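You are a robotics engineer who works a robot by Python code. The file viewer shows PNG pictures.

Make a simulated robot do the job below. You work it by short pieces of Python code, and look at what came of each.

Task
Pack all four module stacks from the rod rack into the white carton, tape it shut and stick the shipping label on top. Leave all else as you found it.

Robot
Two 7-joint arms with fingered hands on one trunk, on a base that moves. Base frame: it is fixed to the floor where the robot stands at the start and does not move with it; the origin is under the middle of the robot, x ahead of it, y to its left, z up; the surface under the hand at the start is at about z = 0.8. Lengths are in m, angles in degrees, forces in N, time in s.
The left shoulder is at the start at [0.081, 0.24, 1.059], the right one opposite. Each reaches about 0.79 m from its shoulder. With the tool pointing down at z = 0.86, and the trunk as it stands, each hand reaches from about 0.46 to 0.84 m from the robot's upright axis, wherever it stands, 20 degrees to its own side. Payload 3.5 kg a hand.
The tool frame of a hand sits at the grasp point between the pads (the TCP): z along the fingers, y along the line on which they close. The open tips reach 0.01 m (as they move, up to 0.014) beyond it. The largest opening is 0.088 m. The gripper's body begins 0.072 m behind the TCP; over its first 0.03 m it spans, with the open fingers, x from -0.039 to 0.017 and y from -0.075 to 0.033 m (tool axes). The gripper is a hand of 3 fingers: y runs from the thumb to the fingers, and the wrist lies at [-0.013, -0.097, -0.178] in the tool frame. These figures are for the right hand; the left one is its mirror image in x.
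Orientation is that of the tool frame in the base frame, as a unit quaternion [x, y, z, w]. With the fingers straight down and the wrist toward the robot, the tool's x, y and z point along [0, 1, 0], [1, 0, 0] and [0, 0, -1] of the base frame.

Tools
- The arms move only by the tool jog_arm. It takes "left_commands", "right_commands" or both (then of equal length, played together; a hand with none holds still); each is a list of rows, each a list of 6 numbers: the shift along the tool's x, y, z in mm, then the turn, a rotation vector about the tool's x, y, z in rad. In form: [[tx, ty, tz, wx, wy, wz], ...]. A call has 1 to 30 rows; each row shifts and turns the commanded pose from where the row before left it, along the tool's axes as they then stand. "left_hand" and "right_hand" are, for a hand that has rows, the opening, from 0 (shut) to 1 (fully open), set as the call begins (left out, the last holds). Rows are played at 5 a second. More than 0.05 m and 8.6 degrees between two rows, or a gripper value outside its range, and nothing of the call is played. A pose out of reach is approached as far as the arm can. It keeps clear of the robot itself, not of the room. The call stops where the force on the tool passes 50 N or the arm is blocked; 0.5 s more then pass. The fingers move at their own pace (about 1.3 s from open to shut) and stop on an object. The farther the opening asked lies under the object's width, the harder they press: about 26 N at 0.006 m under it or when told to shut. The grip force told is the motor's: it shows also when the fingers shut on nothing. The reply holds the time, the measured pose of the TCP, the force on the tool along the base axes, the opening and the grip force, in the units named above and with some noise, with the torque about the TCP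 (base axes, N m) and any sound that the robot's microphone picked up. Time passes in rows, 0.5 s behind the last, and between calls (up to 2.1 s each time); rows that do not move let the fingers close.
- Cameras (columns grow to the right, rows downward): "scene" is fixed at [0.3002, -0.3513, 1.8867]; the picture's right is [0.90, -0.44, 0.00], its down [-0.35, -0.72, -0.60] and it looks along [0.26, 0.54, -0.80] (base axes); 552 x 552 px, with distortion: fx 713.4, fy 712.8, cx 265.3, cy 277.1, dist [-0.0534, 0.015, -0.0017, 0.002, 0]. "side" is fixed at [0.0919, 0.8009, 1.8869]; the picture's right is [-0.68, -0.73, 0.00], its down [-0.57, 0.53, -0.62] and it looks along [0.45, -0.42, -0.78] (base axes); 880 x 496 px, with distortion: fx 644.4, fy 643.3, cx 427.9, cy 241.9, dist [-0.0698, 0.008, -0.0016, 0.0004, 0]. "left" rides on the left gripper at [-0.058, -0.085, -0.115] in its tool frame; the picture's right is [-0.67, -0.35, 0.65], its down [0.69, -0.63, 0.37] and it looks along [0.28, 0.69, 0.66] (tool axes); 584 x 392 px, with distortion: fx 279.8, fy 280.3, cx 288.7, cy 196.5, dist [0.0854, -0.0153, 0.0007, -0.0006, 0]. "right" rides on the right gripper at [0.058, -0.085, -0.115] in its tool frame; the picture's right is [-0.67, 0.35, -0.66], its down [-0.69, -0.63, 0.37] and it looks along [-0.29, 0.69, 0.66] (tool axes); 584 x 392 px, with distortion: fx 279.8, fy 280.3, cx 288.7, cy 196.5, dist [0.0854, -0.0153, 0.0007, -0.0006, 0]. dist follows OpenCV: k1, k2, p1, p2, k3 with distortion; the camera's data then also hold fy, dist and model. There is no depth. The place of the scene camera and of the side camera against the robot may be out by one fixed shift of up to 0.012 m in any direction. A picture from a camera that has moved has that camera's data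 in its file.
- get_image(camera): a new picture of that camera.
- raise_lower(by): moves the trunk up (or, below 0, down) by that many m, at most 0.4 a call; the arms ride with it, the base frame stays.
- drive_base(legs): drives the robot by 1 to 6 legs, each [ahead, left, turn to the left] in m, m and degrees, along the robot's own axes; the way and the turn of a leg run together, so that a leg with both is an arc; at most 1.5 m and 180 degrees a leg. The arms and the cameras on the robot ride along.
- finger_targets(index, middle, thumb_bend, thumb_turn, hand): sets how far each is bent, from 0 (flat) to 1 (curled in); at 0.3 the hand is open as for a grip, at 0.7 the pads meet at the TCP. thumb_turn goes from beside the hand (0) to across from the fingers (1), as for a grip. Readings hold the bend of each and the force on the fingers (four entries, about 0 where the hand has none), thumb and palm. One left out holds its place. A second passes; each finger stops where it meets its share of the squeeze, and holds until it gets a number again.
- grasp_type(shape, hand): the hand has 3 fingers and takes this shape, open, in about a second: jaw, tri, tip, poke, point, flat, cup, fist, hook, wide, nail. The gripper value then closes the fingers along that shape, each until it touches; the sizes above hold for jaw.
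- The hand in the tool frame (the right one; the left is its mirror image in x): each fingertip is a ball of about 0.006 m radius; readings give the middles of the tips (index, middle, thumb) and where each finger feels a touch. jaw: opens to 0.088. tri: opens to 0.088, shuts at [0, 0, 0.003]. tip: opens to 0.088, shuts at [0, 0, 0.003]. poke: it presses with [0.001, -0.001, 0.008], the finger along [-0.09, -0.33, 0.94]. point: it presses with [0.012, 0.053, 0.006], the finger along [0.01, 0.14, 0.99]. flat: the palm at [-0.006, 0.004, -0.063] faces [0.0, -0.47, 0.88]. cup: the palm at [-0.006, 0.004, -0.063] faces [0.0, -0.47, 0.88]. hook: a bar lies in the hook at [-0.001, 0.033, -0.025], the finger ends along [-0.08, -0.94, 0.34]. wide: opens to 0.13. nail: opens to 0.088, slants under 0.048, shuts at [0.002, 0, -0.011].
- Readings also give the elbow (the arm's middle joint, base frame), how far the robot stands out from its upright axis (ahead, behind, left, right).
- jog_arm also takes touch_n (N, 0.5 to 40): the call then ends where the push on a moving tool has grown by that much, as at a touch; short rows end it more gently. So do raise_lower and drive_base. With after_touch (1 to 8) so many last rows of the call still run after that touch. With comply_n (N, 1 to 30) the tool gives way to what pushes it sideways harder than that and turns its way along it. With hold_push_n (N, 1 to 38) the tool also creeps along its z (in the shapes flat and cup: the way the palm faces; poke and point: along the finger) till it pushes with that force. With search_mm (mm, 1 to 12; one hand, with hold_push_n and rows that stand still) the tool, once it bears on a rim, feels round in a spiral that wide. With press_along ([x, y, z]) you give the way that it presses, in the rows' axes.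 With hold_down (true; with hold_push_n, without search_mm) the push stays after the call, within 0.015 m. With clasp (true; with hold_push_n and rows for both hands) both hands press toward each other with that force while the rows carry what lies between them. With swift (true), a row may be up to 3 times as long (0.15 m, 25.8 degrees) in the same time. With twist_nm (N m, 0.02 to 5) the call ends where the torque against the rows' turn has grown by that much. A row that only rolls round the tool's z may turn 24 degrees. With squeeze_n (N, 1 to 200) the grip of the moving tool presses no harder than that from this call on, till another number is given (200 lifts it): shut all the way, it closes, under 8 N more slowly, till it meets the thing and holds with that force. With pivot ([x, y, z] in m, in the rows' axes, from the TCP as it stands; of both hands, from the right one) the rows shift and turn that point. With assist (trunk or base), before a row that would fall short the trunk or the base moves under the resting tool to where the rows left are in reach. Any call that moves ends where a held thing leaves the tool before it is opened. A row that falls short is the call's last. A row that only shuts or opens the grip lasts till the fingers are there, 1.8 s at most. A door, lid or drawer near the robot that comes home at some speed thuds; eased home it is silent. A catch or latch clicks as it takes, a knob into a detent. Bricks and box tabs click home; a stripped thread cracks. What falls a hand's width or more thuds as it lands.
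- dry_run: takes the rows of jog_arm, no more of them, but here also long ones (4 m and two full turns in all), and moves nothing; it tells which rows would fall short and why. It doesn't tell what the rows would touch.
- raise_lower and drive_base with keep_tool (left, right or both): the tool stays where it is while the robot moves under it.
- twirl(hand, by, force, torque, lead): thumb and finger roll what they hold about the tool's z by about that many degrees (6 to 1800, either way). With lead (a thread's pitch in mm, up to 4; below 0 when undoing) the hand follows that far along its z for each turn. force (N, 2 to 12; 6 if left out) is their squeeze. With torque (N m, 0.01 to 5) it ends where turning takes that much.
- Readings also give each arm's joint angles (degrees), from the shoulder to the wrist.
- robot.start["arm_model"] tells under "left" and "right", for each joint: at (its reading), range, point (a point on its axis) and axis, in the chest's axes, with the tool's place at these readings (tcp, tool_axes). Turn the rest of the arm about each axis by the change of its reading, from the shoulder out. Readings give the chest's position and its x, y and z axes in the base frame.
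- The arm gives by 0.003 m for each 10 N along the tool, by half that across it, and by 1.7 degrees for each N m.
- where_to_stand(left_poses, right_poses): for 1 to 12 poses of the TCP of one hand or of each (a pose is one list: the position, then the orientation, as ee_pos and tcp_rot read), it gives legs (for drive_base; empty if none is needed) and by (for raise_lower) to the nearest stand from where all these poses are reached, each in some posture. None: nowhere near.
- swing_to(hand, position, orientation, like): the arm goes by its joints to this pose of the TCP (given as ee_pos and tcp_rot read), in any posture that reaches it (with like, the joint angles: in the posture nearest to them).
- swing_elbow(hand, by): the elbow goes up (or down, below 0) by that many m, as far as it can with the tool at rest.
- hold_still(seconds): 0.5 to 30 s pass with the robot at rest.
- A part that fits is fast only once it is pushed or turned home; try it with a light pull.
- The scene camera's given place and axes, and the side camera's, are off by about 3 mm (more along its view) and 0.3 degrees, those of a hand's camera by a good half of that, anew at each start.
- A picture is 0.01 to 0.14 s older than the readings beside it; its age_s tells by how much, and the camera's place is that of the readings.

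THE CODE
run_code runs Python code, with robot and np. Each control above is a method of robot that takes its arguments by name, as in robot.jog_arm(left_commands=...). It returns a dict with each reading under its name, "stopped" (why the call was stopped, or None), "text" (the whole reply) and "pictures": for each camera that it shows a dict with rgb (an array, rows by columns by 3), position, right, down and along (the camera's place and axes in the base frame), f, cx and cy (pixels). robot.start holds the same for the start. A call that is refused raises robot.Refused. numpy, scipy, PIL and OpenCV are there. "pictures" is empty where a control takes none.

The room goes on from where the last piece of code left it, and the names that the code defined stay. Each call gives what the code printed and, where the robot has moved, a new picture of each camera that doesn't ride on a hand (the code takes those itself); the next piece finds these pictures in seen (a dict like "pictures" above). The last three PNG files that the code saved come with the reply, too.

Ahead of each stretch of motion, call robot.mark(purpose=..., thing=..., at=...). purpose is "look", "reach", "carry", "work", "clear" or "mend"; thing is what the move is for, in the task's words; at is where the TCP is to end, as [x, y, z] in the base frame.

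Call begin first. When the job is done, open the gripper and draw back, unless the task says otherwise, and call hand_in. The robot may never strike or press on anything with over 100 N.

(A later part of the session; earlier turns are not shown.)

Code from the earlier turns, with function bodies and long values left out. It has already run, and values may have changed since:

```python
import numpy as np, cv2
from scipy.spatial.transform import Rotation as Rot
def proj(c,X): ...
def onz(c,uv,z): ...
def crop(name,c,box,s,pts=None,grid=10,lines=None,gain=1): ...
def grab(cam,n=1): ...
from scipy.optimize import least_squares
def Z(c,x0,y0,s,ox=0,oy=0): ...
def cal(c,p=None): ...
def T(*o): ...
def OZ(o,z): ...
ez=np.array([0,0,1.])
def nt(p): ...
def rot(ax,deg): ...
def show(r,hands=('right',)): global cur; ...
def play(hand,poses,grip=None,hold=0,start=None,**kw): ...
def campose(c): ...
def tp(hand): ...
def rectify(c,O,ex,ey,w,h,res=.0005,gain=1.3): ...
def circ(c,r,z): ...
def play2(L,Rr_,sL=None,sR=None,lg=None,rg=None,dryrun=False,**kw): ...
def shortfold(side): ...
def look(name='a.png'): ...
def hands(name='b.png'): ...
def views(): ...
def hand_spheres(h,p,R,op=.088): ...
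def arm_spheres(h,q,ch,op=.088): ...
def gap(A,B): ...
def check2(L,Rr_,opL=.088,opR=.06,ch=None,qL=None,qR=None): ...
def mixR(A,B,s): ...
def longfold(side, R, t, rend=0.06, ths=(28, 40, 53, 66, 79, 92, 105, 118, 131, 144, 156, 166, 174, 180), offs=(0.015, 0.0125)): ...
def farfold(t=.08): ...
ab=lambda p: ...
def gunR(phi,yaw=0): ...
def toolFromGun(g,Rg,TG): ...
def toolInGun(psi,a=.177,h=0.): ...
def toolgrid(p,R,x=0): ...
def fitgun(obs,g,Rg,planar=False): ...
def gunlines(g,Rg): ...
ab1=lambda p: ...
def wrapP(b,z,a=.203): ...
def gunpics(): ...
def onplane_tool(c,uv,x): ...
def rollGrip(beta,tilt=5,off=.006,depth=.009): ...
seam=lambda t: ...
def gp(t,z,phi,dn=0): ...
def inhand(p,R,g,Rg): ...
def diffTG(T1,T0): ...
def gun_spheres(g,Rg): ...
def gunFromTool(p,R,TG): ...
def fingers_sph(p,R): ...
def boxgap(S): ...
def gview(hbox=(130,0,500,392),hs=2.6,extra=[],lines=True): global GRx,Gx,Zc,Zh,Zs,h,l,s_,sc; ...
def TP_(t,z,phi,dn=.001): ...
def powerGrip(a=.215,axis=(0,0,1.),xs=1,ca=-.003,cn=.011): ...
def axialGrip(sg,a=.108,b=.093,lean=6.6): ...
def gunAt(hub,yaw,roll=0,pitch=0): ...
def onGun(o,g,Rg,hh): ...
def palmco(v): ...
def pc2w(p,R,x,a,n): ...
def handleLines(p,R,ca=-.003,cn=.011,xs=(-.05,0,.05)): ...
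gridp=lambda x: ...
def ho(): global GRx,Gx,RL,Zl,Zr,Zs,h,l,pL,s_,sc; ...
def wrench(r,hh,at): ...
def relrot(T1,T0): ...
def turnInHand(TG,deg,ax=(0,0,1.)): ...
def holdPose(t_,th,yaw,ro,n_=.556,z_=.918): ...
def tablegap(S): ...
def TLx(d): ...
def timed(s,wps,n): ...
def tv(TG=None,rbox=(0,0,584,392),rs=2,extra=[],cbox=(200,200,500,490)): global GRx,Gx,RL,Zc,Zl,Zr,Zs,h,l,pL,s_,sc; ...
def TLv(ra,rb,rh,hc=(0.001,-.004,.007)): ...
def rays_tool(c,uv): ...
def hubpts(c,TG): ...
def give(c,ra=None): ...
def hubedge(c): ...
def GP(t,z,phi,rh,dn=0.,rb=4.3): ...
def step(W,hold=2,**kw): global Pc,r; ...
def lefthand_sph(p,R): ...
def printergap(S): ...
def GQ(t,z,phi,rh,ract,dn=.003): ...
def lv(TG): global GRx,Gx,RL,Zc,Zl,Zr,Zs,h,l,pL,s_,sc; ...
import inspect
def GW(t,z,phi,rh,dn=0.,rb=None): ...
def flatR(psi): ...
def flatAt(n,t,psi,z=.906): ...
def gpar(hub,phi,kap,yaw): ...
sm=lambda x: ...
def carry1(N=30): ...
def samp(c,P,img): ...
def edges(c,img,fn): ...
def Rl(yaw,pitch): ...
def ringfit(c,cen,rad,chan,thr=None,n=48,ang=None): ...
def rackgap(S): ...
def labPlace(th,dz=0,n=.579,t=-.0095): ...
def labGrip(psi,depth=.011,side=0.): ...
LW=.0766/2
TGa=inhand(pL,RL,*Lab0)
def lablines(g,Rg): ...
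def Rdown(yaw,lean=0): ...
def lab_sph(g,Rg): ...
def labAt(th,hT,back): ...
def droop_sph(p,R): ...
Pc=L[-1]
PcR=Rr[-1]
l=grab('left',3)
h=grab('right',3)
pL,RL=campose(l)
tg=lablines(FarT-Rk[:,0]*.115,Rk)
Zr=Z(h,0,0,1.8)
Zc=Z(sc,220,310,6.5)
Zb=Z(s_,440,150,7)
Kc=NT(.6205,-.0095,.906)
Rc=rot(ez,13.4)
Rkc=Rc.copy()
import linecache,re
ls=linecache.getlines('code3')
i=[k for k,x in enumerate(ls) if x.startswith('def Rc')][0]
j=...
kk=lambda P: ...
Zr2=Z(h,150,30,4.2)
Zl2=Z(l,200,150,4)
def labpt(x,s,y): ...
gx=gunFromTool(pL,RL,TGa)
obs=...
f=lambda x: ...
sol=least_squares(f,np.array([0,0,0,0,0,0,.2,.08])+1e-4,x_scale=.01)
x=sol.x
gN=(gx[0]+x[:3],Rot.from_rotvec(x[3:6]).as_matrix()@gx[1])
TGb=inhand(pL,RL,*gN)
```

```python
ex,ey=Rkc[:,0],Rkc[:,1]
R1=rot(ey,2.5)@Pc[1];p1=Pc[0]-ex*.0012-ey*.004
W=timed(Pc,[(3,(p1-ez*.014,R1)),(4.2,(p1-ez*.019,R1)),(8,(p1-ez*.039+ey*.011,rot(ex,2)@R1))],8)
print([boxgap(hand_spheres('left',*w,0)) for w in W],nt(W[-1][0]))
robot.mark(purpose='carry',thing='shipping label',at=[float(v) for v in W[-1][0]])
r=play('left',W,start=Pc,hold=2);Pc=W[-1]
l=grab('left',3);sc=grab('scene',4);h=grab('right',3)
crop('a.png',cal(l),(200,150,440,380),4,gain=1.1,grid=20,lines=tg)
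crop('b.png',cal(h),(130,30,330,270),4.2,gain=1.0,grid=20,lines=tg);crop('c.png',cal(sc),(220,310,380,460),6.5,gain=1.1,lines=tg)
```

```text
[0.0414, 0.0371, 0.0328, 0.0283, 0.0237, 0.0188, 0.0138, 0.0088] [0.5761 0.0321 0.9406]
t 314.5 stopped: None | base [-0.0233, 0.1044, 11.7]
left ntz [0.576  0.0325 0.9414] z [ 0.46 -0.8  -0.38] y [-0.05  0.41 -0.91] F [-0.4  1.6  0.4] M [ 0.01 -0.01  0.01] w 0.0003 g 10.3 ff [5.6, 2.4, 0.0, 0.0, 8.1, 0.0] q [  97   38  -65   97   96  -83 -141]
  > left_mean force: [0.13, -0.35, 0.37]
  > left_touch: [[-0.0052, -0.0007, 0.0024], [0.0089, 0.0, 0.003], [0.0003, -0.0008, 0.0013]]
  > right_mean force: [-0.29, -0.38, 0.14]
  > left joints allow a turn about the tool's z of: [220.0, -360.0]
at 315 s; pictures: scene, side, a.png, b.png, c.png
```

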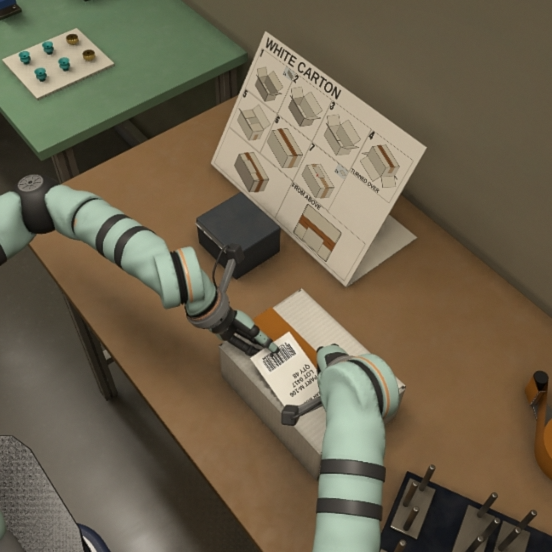

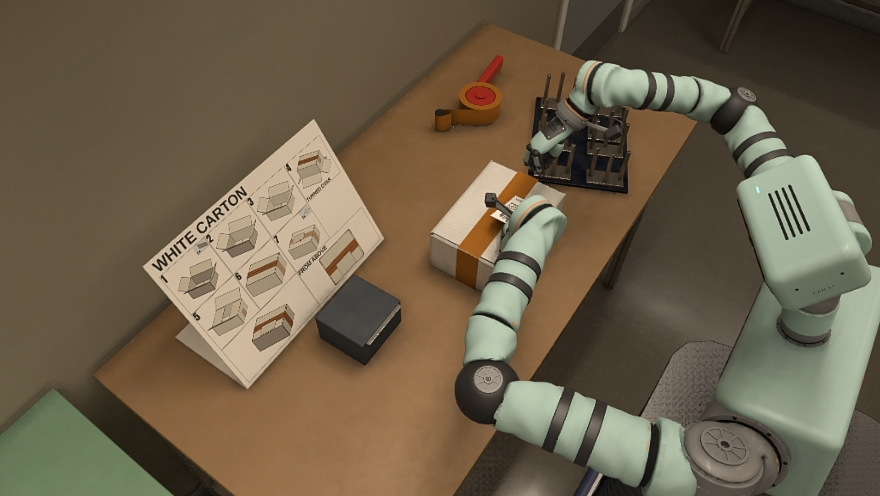

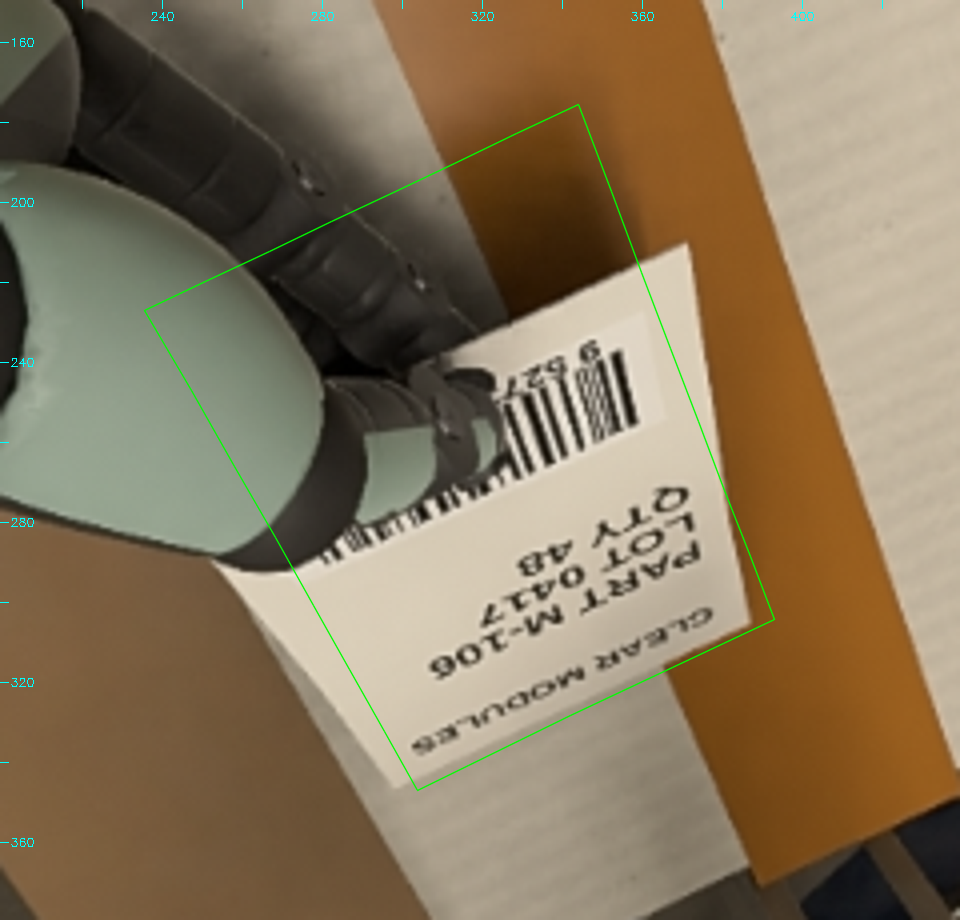

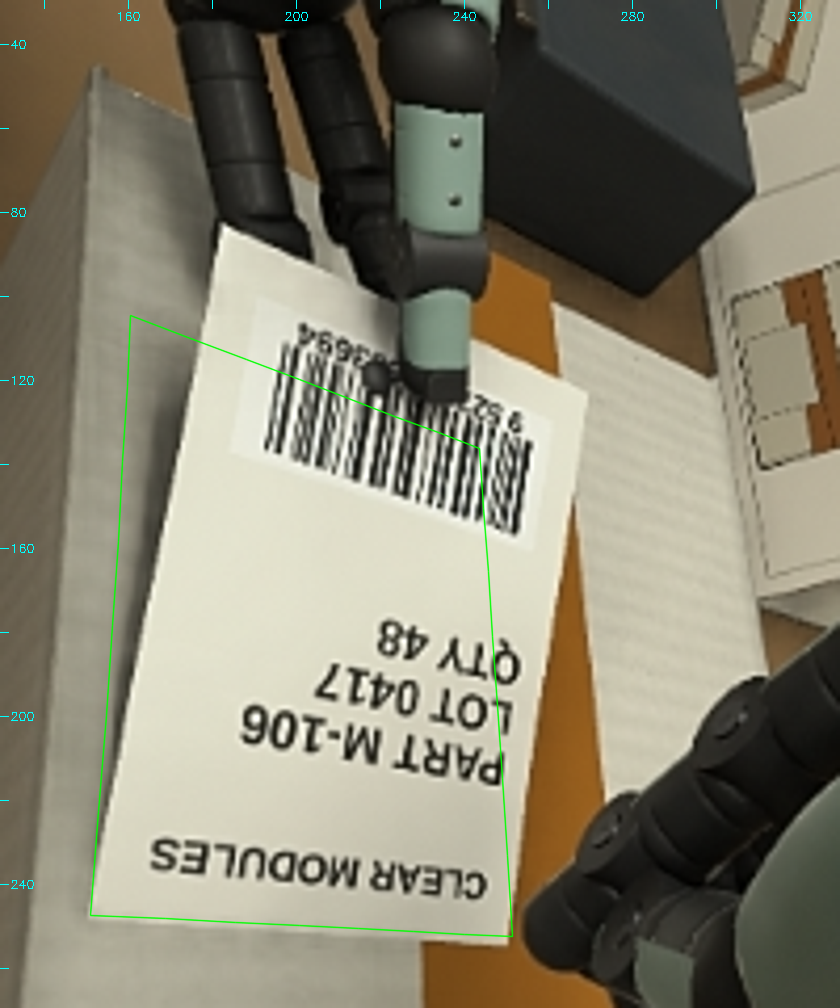

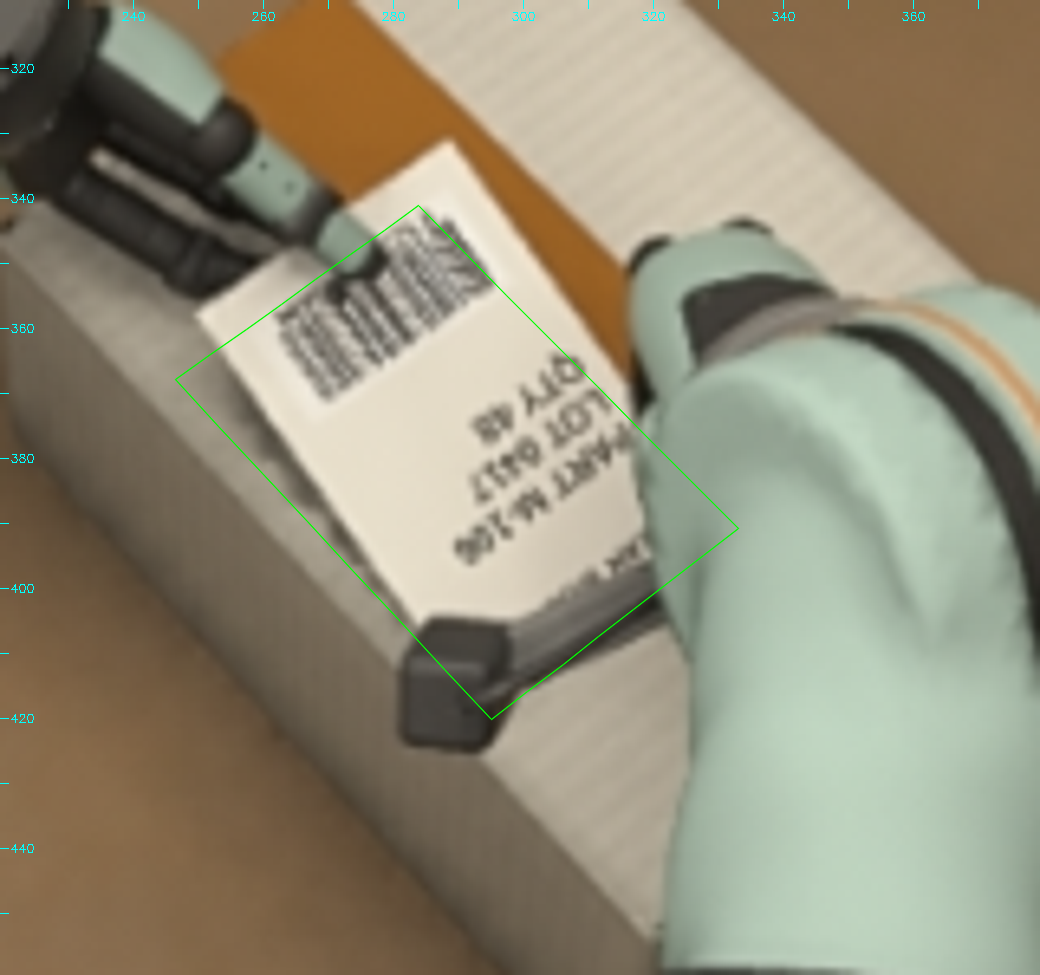

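```python
Zr2=Z(h,130,30,4.2);Zc=Z(sc,220,310,6.5)
for nm,o in [('NR',(Zr2(222,224),Zc(194,316))),('NL',(Zr2(587,396),Zc(449,140)))]:
    P,e=T(*o);print(nm,kk(P),e)
print(kk(OZ(Zr2(89,917),.9065)),kk(OZ(Zr2(509,944),.9065)))
kp=lambda x,y,z:Kc+Rkc@[x,y,0]+ez*(z-.906)
Rp=PcR[1]
Rr=timed(PcR,[(4,(kp(-.0415,-.046,.938),Rp)),(8,(kp(-.0415,-.044,.9175),Rp))],8)
L=timed(Pc,[(5,Pc),(8,(Pc[0]-ez*.004-ey*.0022,Pc[1]))],8)
robot.mark(purpose='work',thing='press the shipping label on',at=[float(v) for v in Rr[-1][0]])
r=play2(L,Rr,Pc,PcR);Pc=L[-1];PcR=Rr[-1];print(r['right_fingertips'])
if not r['stopped']:
    r=show(robot.jog_arm(right_commands=[[0.]*6]*4,hold_push_n=8,hold_down=True),('right','left'))
l=grab('left',3);sc=grab('scene',4);h=grab('right',3)
crop('a.png',cal(l),(200,150,440,380),4,gain=1.1,grid=20,lines=tg)
crop('b.png',cal(h),(100,0,400,330),3,gain=1.0,grid=20,lines=tg);crop('c.png',cal(sc),(220,310,380,460),6.5,gain=1.1,lines=tg)
```

```text
NR [-0.0776  0.0528  0.036 ] [0.0003, 0.0003]
NL [-0.0003  0.0514  0.036 ] [0.0004, 0.0004]
[-0.08   -0.0567  0.0005] [-0.0045 -0.058   0.0005]
t 316.6 stopped: None | base [-0.0233, 0.1044, 11.7]
left ntz [0.5767 0.0293 0.9371] z [ 0.46 -0.8  -0.38] y [-0.05  0.41 -0.91] F [-0.7  0.6 -0.2] M [-0.01  0.02 -0.03] w 0.0003 g 10.0 ff [5.6, 2.4, 0.1, 0.0, 7.9, 0.1] q [  96   37  -65   97   96  -82 -141]
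right ntz [ 0.5811 -0.0551  0.9187] z [-0. -0. -1.] y [ 0.57  0.82 -0.  ] F [-0.5  0.   0.7] M [ 0.02  0.04 -0.03] w 0.0001 g 26.1 ff [0.0, 0.0, 0.1, 0.0, 0.0, 0.0] q [ 80  66 -52  98 113 -73  14]
  > left_touch: [[-0.0047, -0.0002, 0.0029], [0.0086, -0.0007, 0.0034], [-0.0001, -0.0007, 0.0013]]
  > left joints allow a turn about the tool's z of: [220.0, -360.0]
  > right joints allow a turn about the tool's z of: [150.0, -70.0]
[[0.0061, -0.0025, 0.0017], [-0.0111, -0.0004, 0.0021], [-0.0018, 0.0015, -0.0001]]
t 317.6 stopped: None | base [-0.0233, 0.1043, 11.7]
right ntz [ 0.5791 -0.0539  0.9131] z [-0.  0. -1.] y [ 0.57  0.82 -0.  ] F [ 0.4 -0.8  7.3] M [-0.03  0.03 -0.01] w 0.0001 g 25.9 ff [0.0, 0.0, 0.1, 0.0, 0.0, 0.1] q [ 80  65 -52  98 112 -72  13]
left ntz [0.5763 0.0288 0.9369] z [ 0.47 -0.8  -0.38] y [-0.05  0.41 -0.91] F [-0.6 -1.9 -1.6] M [ 0.03  0.01 -0.01] w 0.0003 g 9.7 ff [5.6, 2.6, 0.1, 0.0, 7.7, 0.0] q [  96   37  -65   97   96  -82 -141]
  > left_mean force: [0.45, -0.88, -0.42]
  > left_touch: [[-0.0051, -0.0008, 0.0024], [0.0094, -0.0003, 0.0032], [0.0002, -0.0013, 0.002]]
  > right_mean force: [0.26, 0.52, 3.8]
  > right_still pressing with: 8
  > right joints allow a turn about the tool's z of: [150.0, -70.0]
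at 318 s; pictures: scene, side, a.png, b.png, c.png
```

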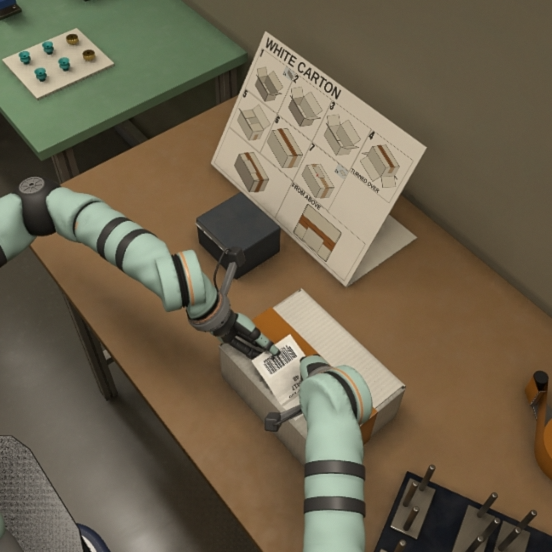

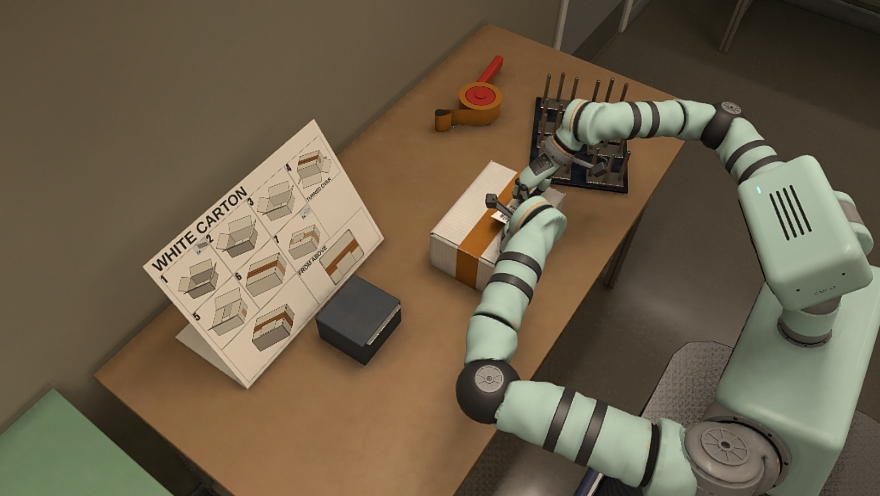

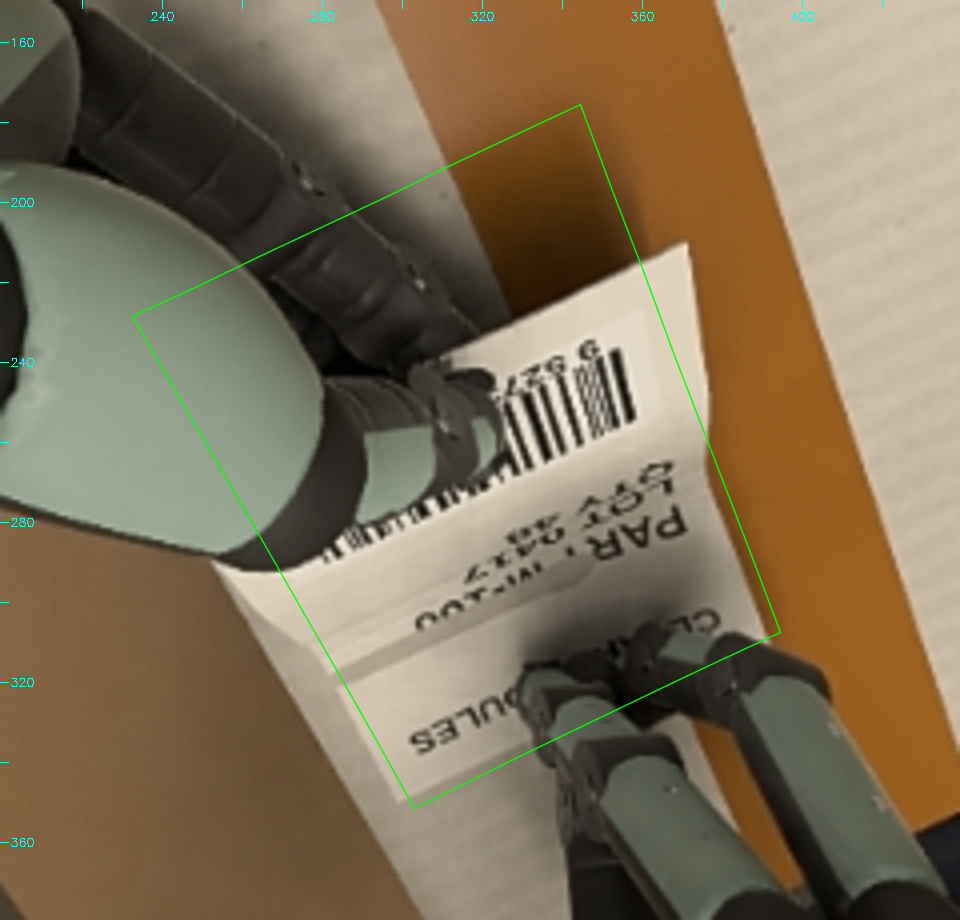

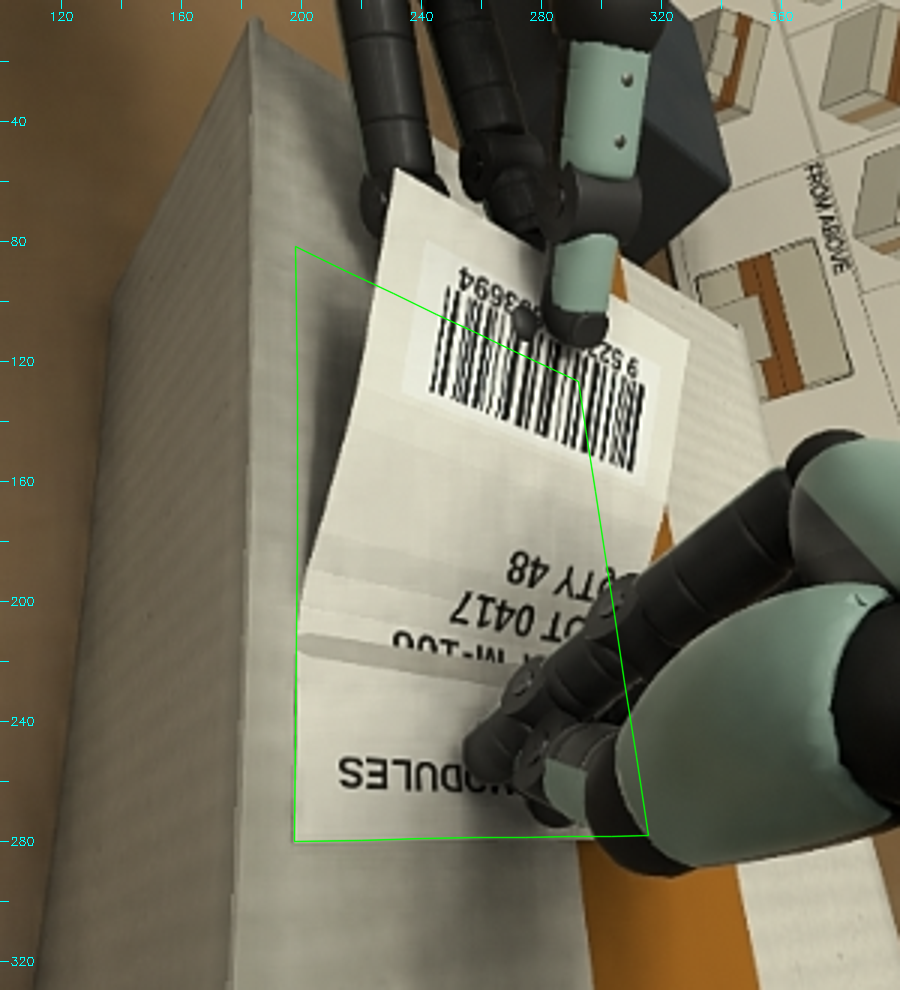

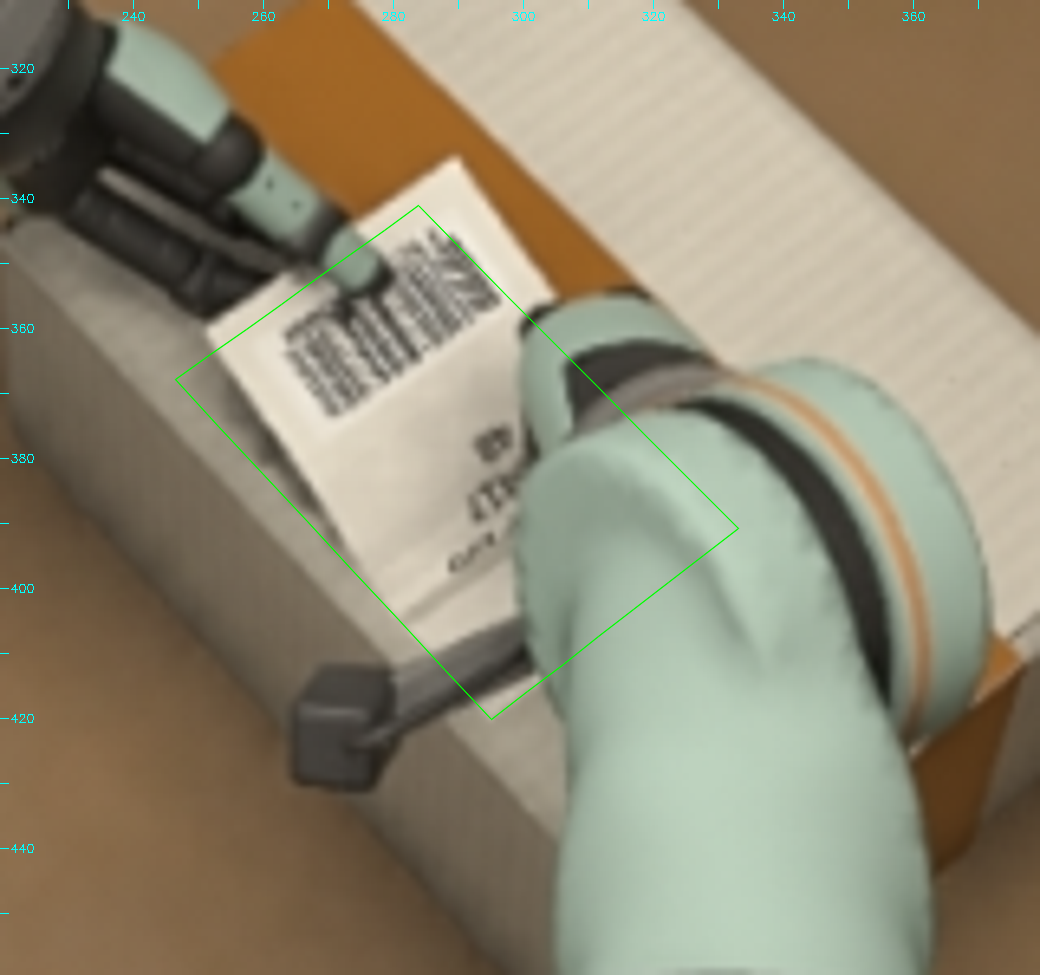

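```python
zt=Pc[1][:,2];hb=-(zt-ez*zt[2]);hb/=np.linalg.norm(hb)
W=[(Pc[0]+ez*.001,Pc[1]),(Pc[0]+ez*.002,Pc[1])]
W+=timed(W[-1],[(4,(Pc[0]+hb*.04+ez*.006,Pc[1]))],4)
robot.mark(purpose='clear',thing='shipping label',at=[float(v) for v in W[-1][0]])
r=play('left',W,start=Pc,grip=.14);Pc=W[-1] if not r['stopped'] else tp('left')
print(r.get('right_force'),r['left_fingertips'])
l=grab('left',3);sc=grab('scene',4);h=grab('right',3)
crop('a.png',cal(l),(200,150,440,380),4,gain=1.1,grid=20,lines=tg)
crop('b.png',cal(h),(100,0,400,330),3,gain=1.0,grid=20,lines=tg);crop('c.png',cal(sc),(220,310,380,460),6.5,gain=1.1,lines=tg)
```

```text
t 319.9 stopped: None | base [-0.0233, 0.1043, 11.7]
left ntz [0.558  0.0622 0.9432] z [ 0.46 -0.8  -0.38] y [-0.05  0.41 -0.91] F [-0.1  0.1  0. ] M [-0.01  0.   -0.01] w 0.0122 g 0.0 ff [0.1, 0.6, 0.1, 0.0, 0.0, 0.0] q [  95   44  -64  105   97  -83 -139]
  > left_touch: [-, [0.0108, 0.0073, 0.003], -]
  > right_still pressing with: 8
  > left joints allow a turn about the tool's z of: [210.0, -360.0]
[-0.4, -1.6, 7.3] [[-0.0054, 0.0119, 0.0034], [0.0091, 0.0114, 0.0042], [-0.0004, -0.013, 0.0024]]
at 320 s; pictures: scene, side, a.png, b.png, c.png
```

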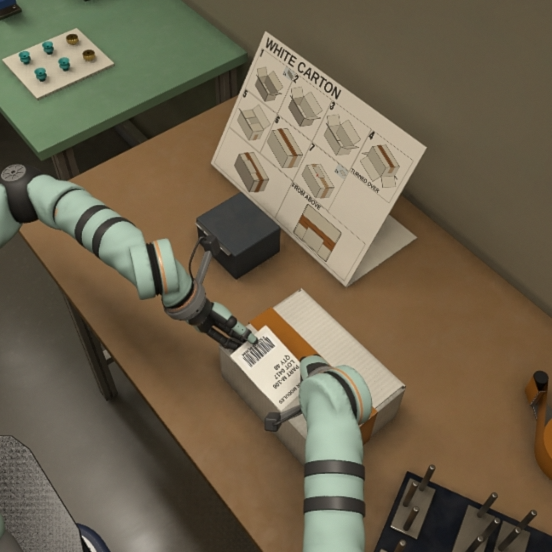

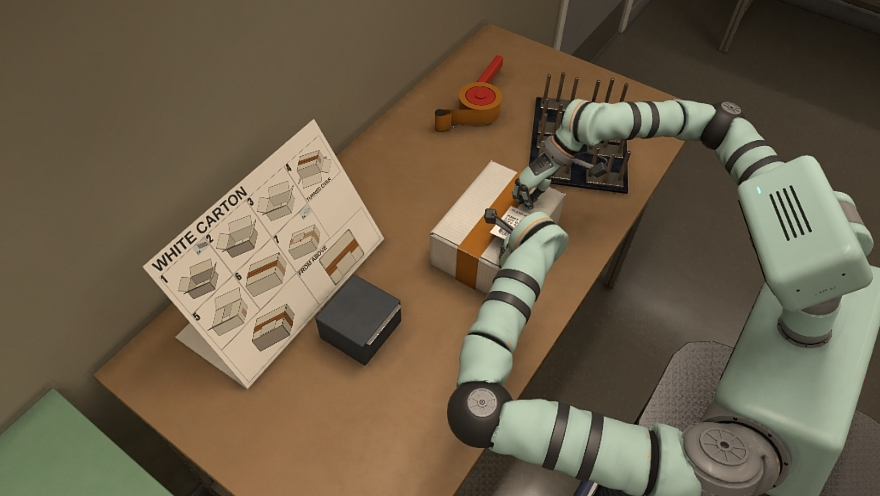

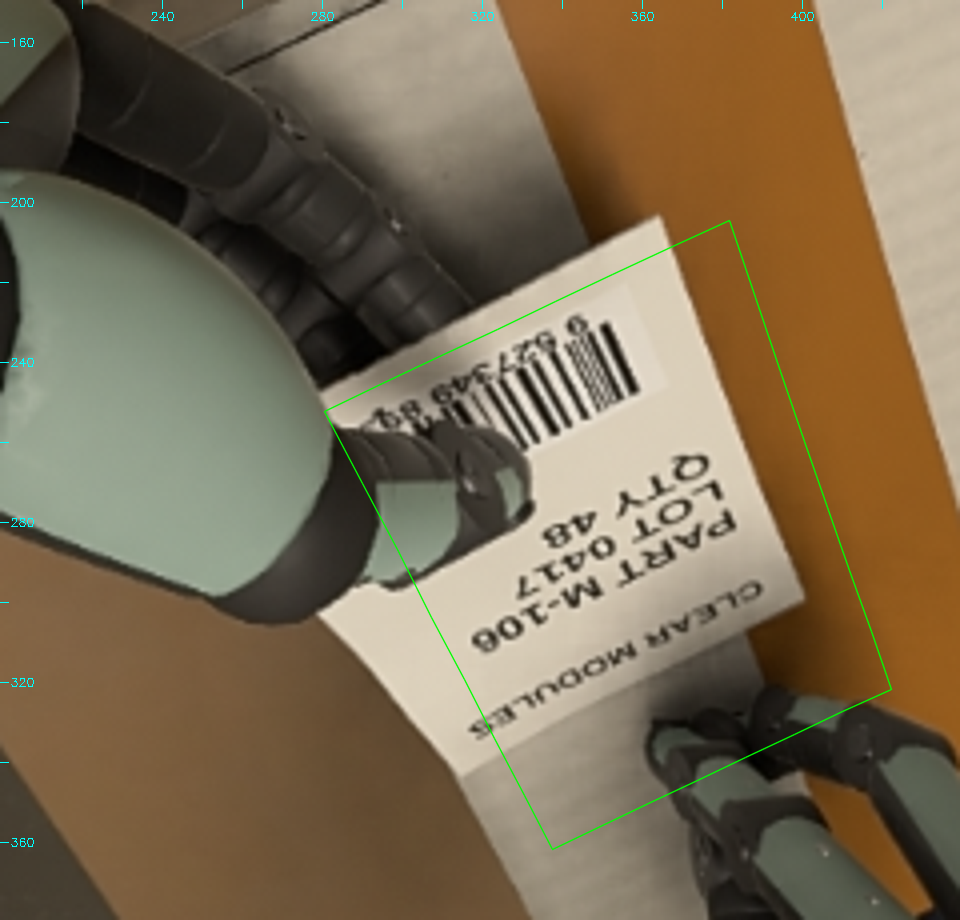

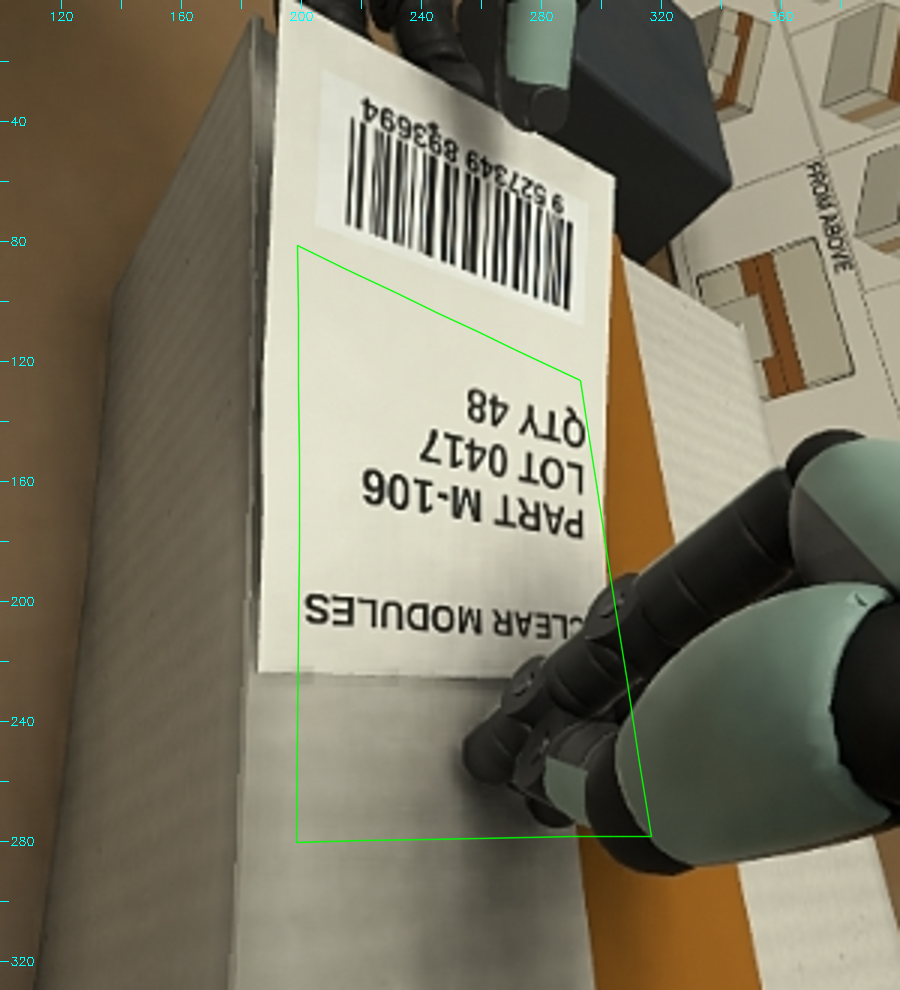

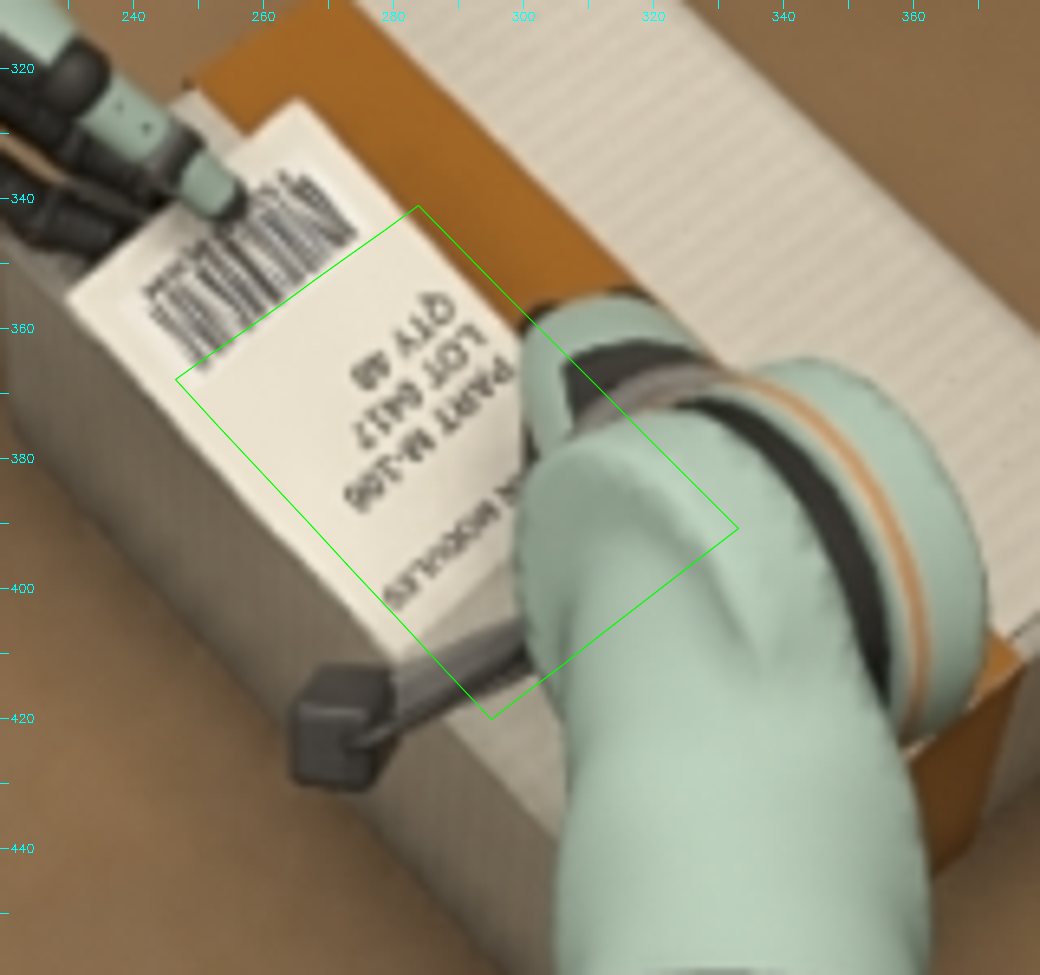

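```python
l=grab('left',6);sc=grab('scene',6);h=grab('right',6);pL,RL=campose(l)
Zr2=Z(h,100,0,3);Zc=Z(sc,220,310,6.5);Zl2=Z(l,200,150,4)
for nm,o in [('NL',(Zr2(616,177),Zc(297,97),Zl2(660,215))),('FR',(Zr2(258,672),Zl2(459,778))),]:
    P,e=T(*o);print(nm,kk(P),e,'tool',RL.T@(P-pL))
print('FR',kk(OZ(Zr2(258,672),.9065)),'FL',kk(OZ(Zl2(806,598),.9065)),kk(OZ(Zl2(459,778),.9065)))
for z in(.93,.935,.94): P=OZ(Zc(66,295),z);print('NR',kk(P),RL.T@(P-pL))
for tip in r['left_fingertips']: print(kk(pL+RL@np.array(tip)))
crop('a.png',cal(h),(190,0,330,90),7.5,gain=1.2,grid=10)
crop('b.png',cal(l),(260,190,380,290),8,gain=1.4,grid=10)
s_=grab('side',6);crop('c.png',cal(s_),(470,180,560,260),11,gain=1.1)
```

```text
NL [-0.0215  0.0843  0.0354] [0.0013, 0.0009, 0.0021] tool [-0.0388  0.0024  0.0123]
FR [-0.088  -0.0303 -0.0004] [0.002, 0.002] tool [ 0.0738 -0.0093  0.0899]
FR [-0.0864 -0.0312  0.0005] FL [-0.0131 -0.0247  0.0005] [-0.0895 -0.028   0.0005]
NR [-0.0935  0.082   0.024 ] [ 0.0284  0.0144 -0.0131]
NR [-0.0951  0.0796  0.029 ] [ 0.0302  0.0089 -0.0138]
NR [-0.0968  0.0771  0.034 ] [ 0.0319  0.0034 -0.0144]
[-0.0558  0.0816  0.0251]
[-0.0684  0.0747  0.0231]
[-0.0598  0.0701  0.0474]
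at 320 s; pictures: a.png, b.png, c.png
```

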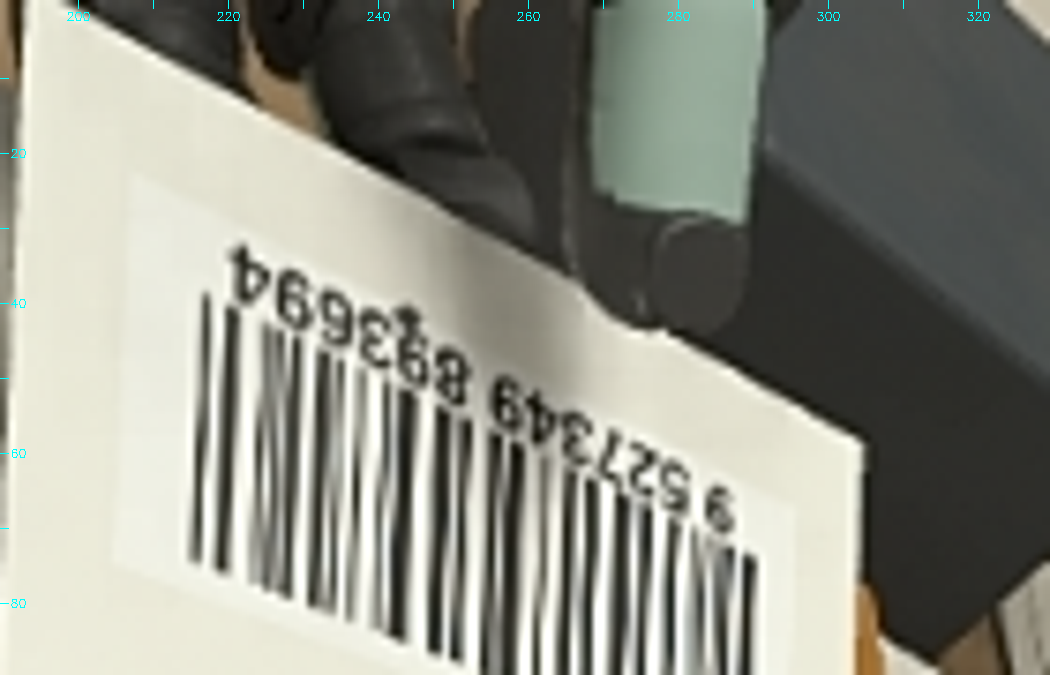

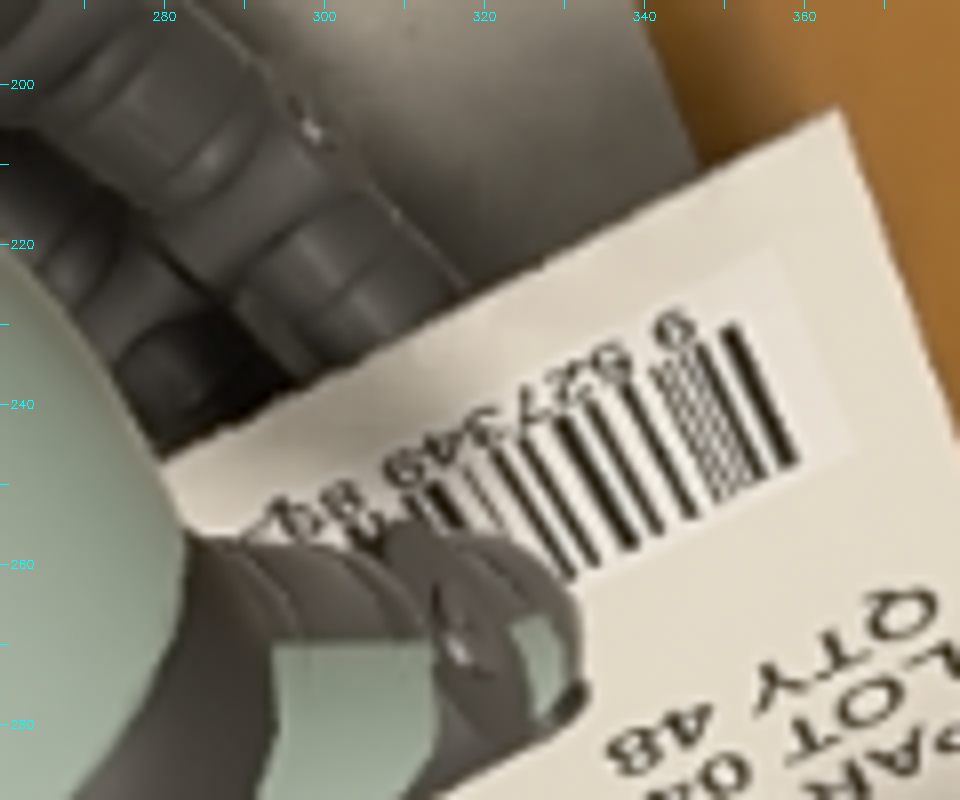

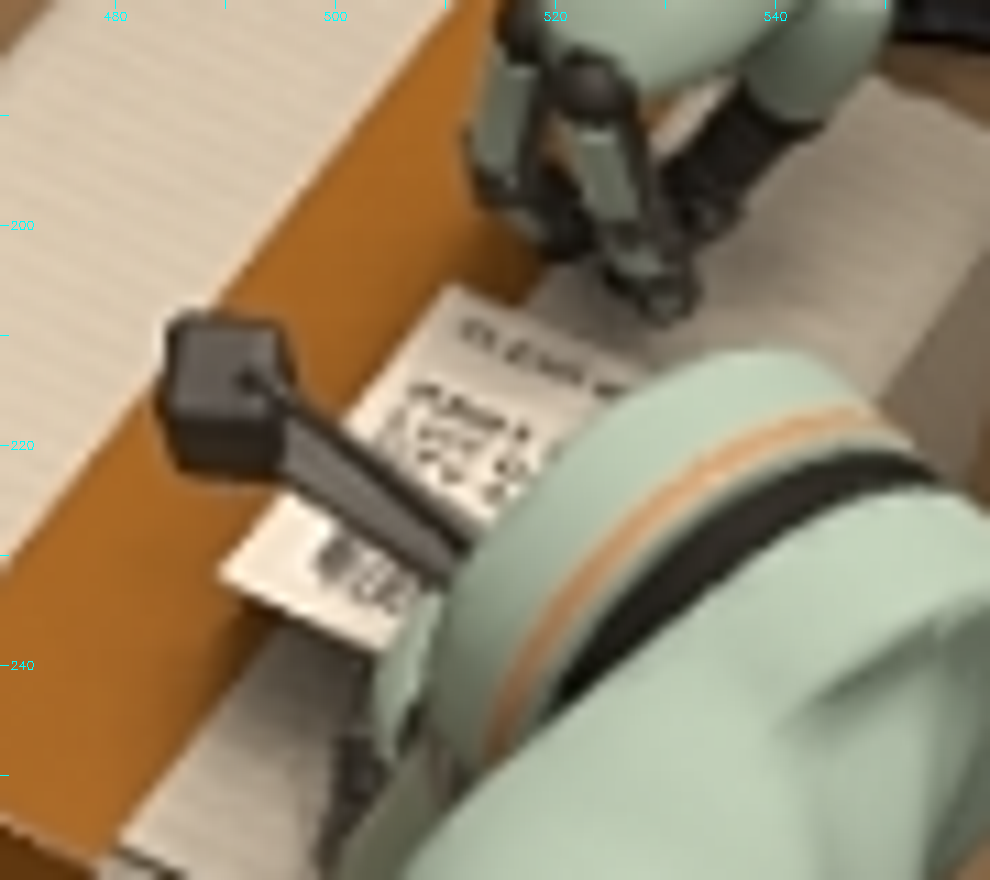

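```python
sR=tp('right')
robot.mark(purpose='mend',thing='shipping label',at=[float(v) for v in Pc[0]])
Rr=timed(sR,[(4,(kp(-.0415,-.052,.945),sR[1]))],4)+[(kp(-.0415,-.052,.945),sR[1])]*2
r=play2([Pc]*6,Rr,Pc,sR,lg=0.);PcR=Rr[-1];print(r['left_fingertips'],r.get('left_touch'))
l=grab('left',4);sc=grab('scene',4);h=grab('right',4);pL,RL=campose(l)
crop('a.png',cal(l),(200,150,440,380),4,gain=1.1,grid=20,lines=tg)
crop('b.png',cal(h),(100,0,400,330),3,gain=1.0,grid=20,lines=tg);crop('c.png',cal(sc),(220,310,380,460),6.5,gain=1.1,lines=tg)
```

```text
t 321.7 stopped: None | base [-0.0233, 0.1044, 11.7]
left ntz [0.5581 0.0617 0.943 ] z [ 0.47 -0.8  -0.38] y [-0.05  0.41 -0.91] F [ 0.3  0.3 -0.6] M [-0.03 -0.01 -0.02] w 0.0007 g 6.8 ff [3.3, 1.3, 0.0, 0.0, 4.9, 0.0] q [  95   44  -64  106   97  -83 -138]
right ntz [ 0.5787 -0.0634  0.9433] z [-0.  0. -1.] y [0.57 0.82 0.  ] F [-0.9 -0.3 -0.1] M [-0.01  0.01 -0.01] w 0.0001 g 26.1 ff [0.0, 0.1, 0.0, 0.1, 0.0, 0.0] q [ 82  67 -51  97 117 -76  14]
  > left_mean force: [-0.24, -0.17, 0.29]
  > left_touch: [[-0.0036, 0.0001, 0.0025], [0.0099, 0.0065, 0.0019], [-0.0014, 0.0027, 0.0035]]
  > right_mean force: [-0.13, -0.11, -0.03]
  > left joints allow a turn about the tool's z of: [210.0, -360.0]
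  > right joints allow a turn about the tool's z of: [150.0, -70.0]
[[-0.0049, 0.0051, 0.0028], [0.0085, 0.0085, 0.0034], [0.0002, -0.0029, 0.0023]] [[-0.0036, 0.0001, 0.0025], [0.0099, 0.0065, 0.0019], [-0.0014, 0.0027, 0.0035]]
at 322 s; pictures: scene, side, a.png, b.png, c.png
```

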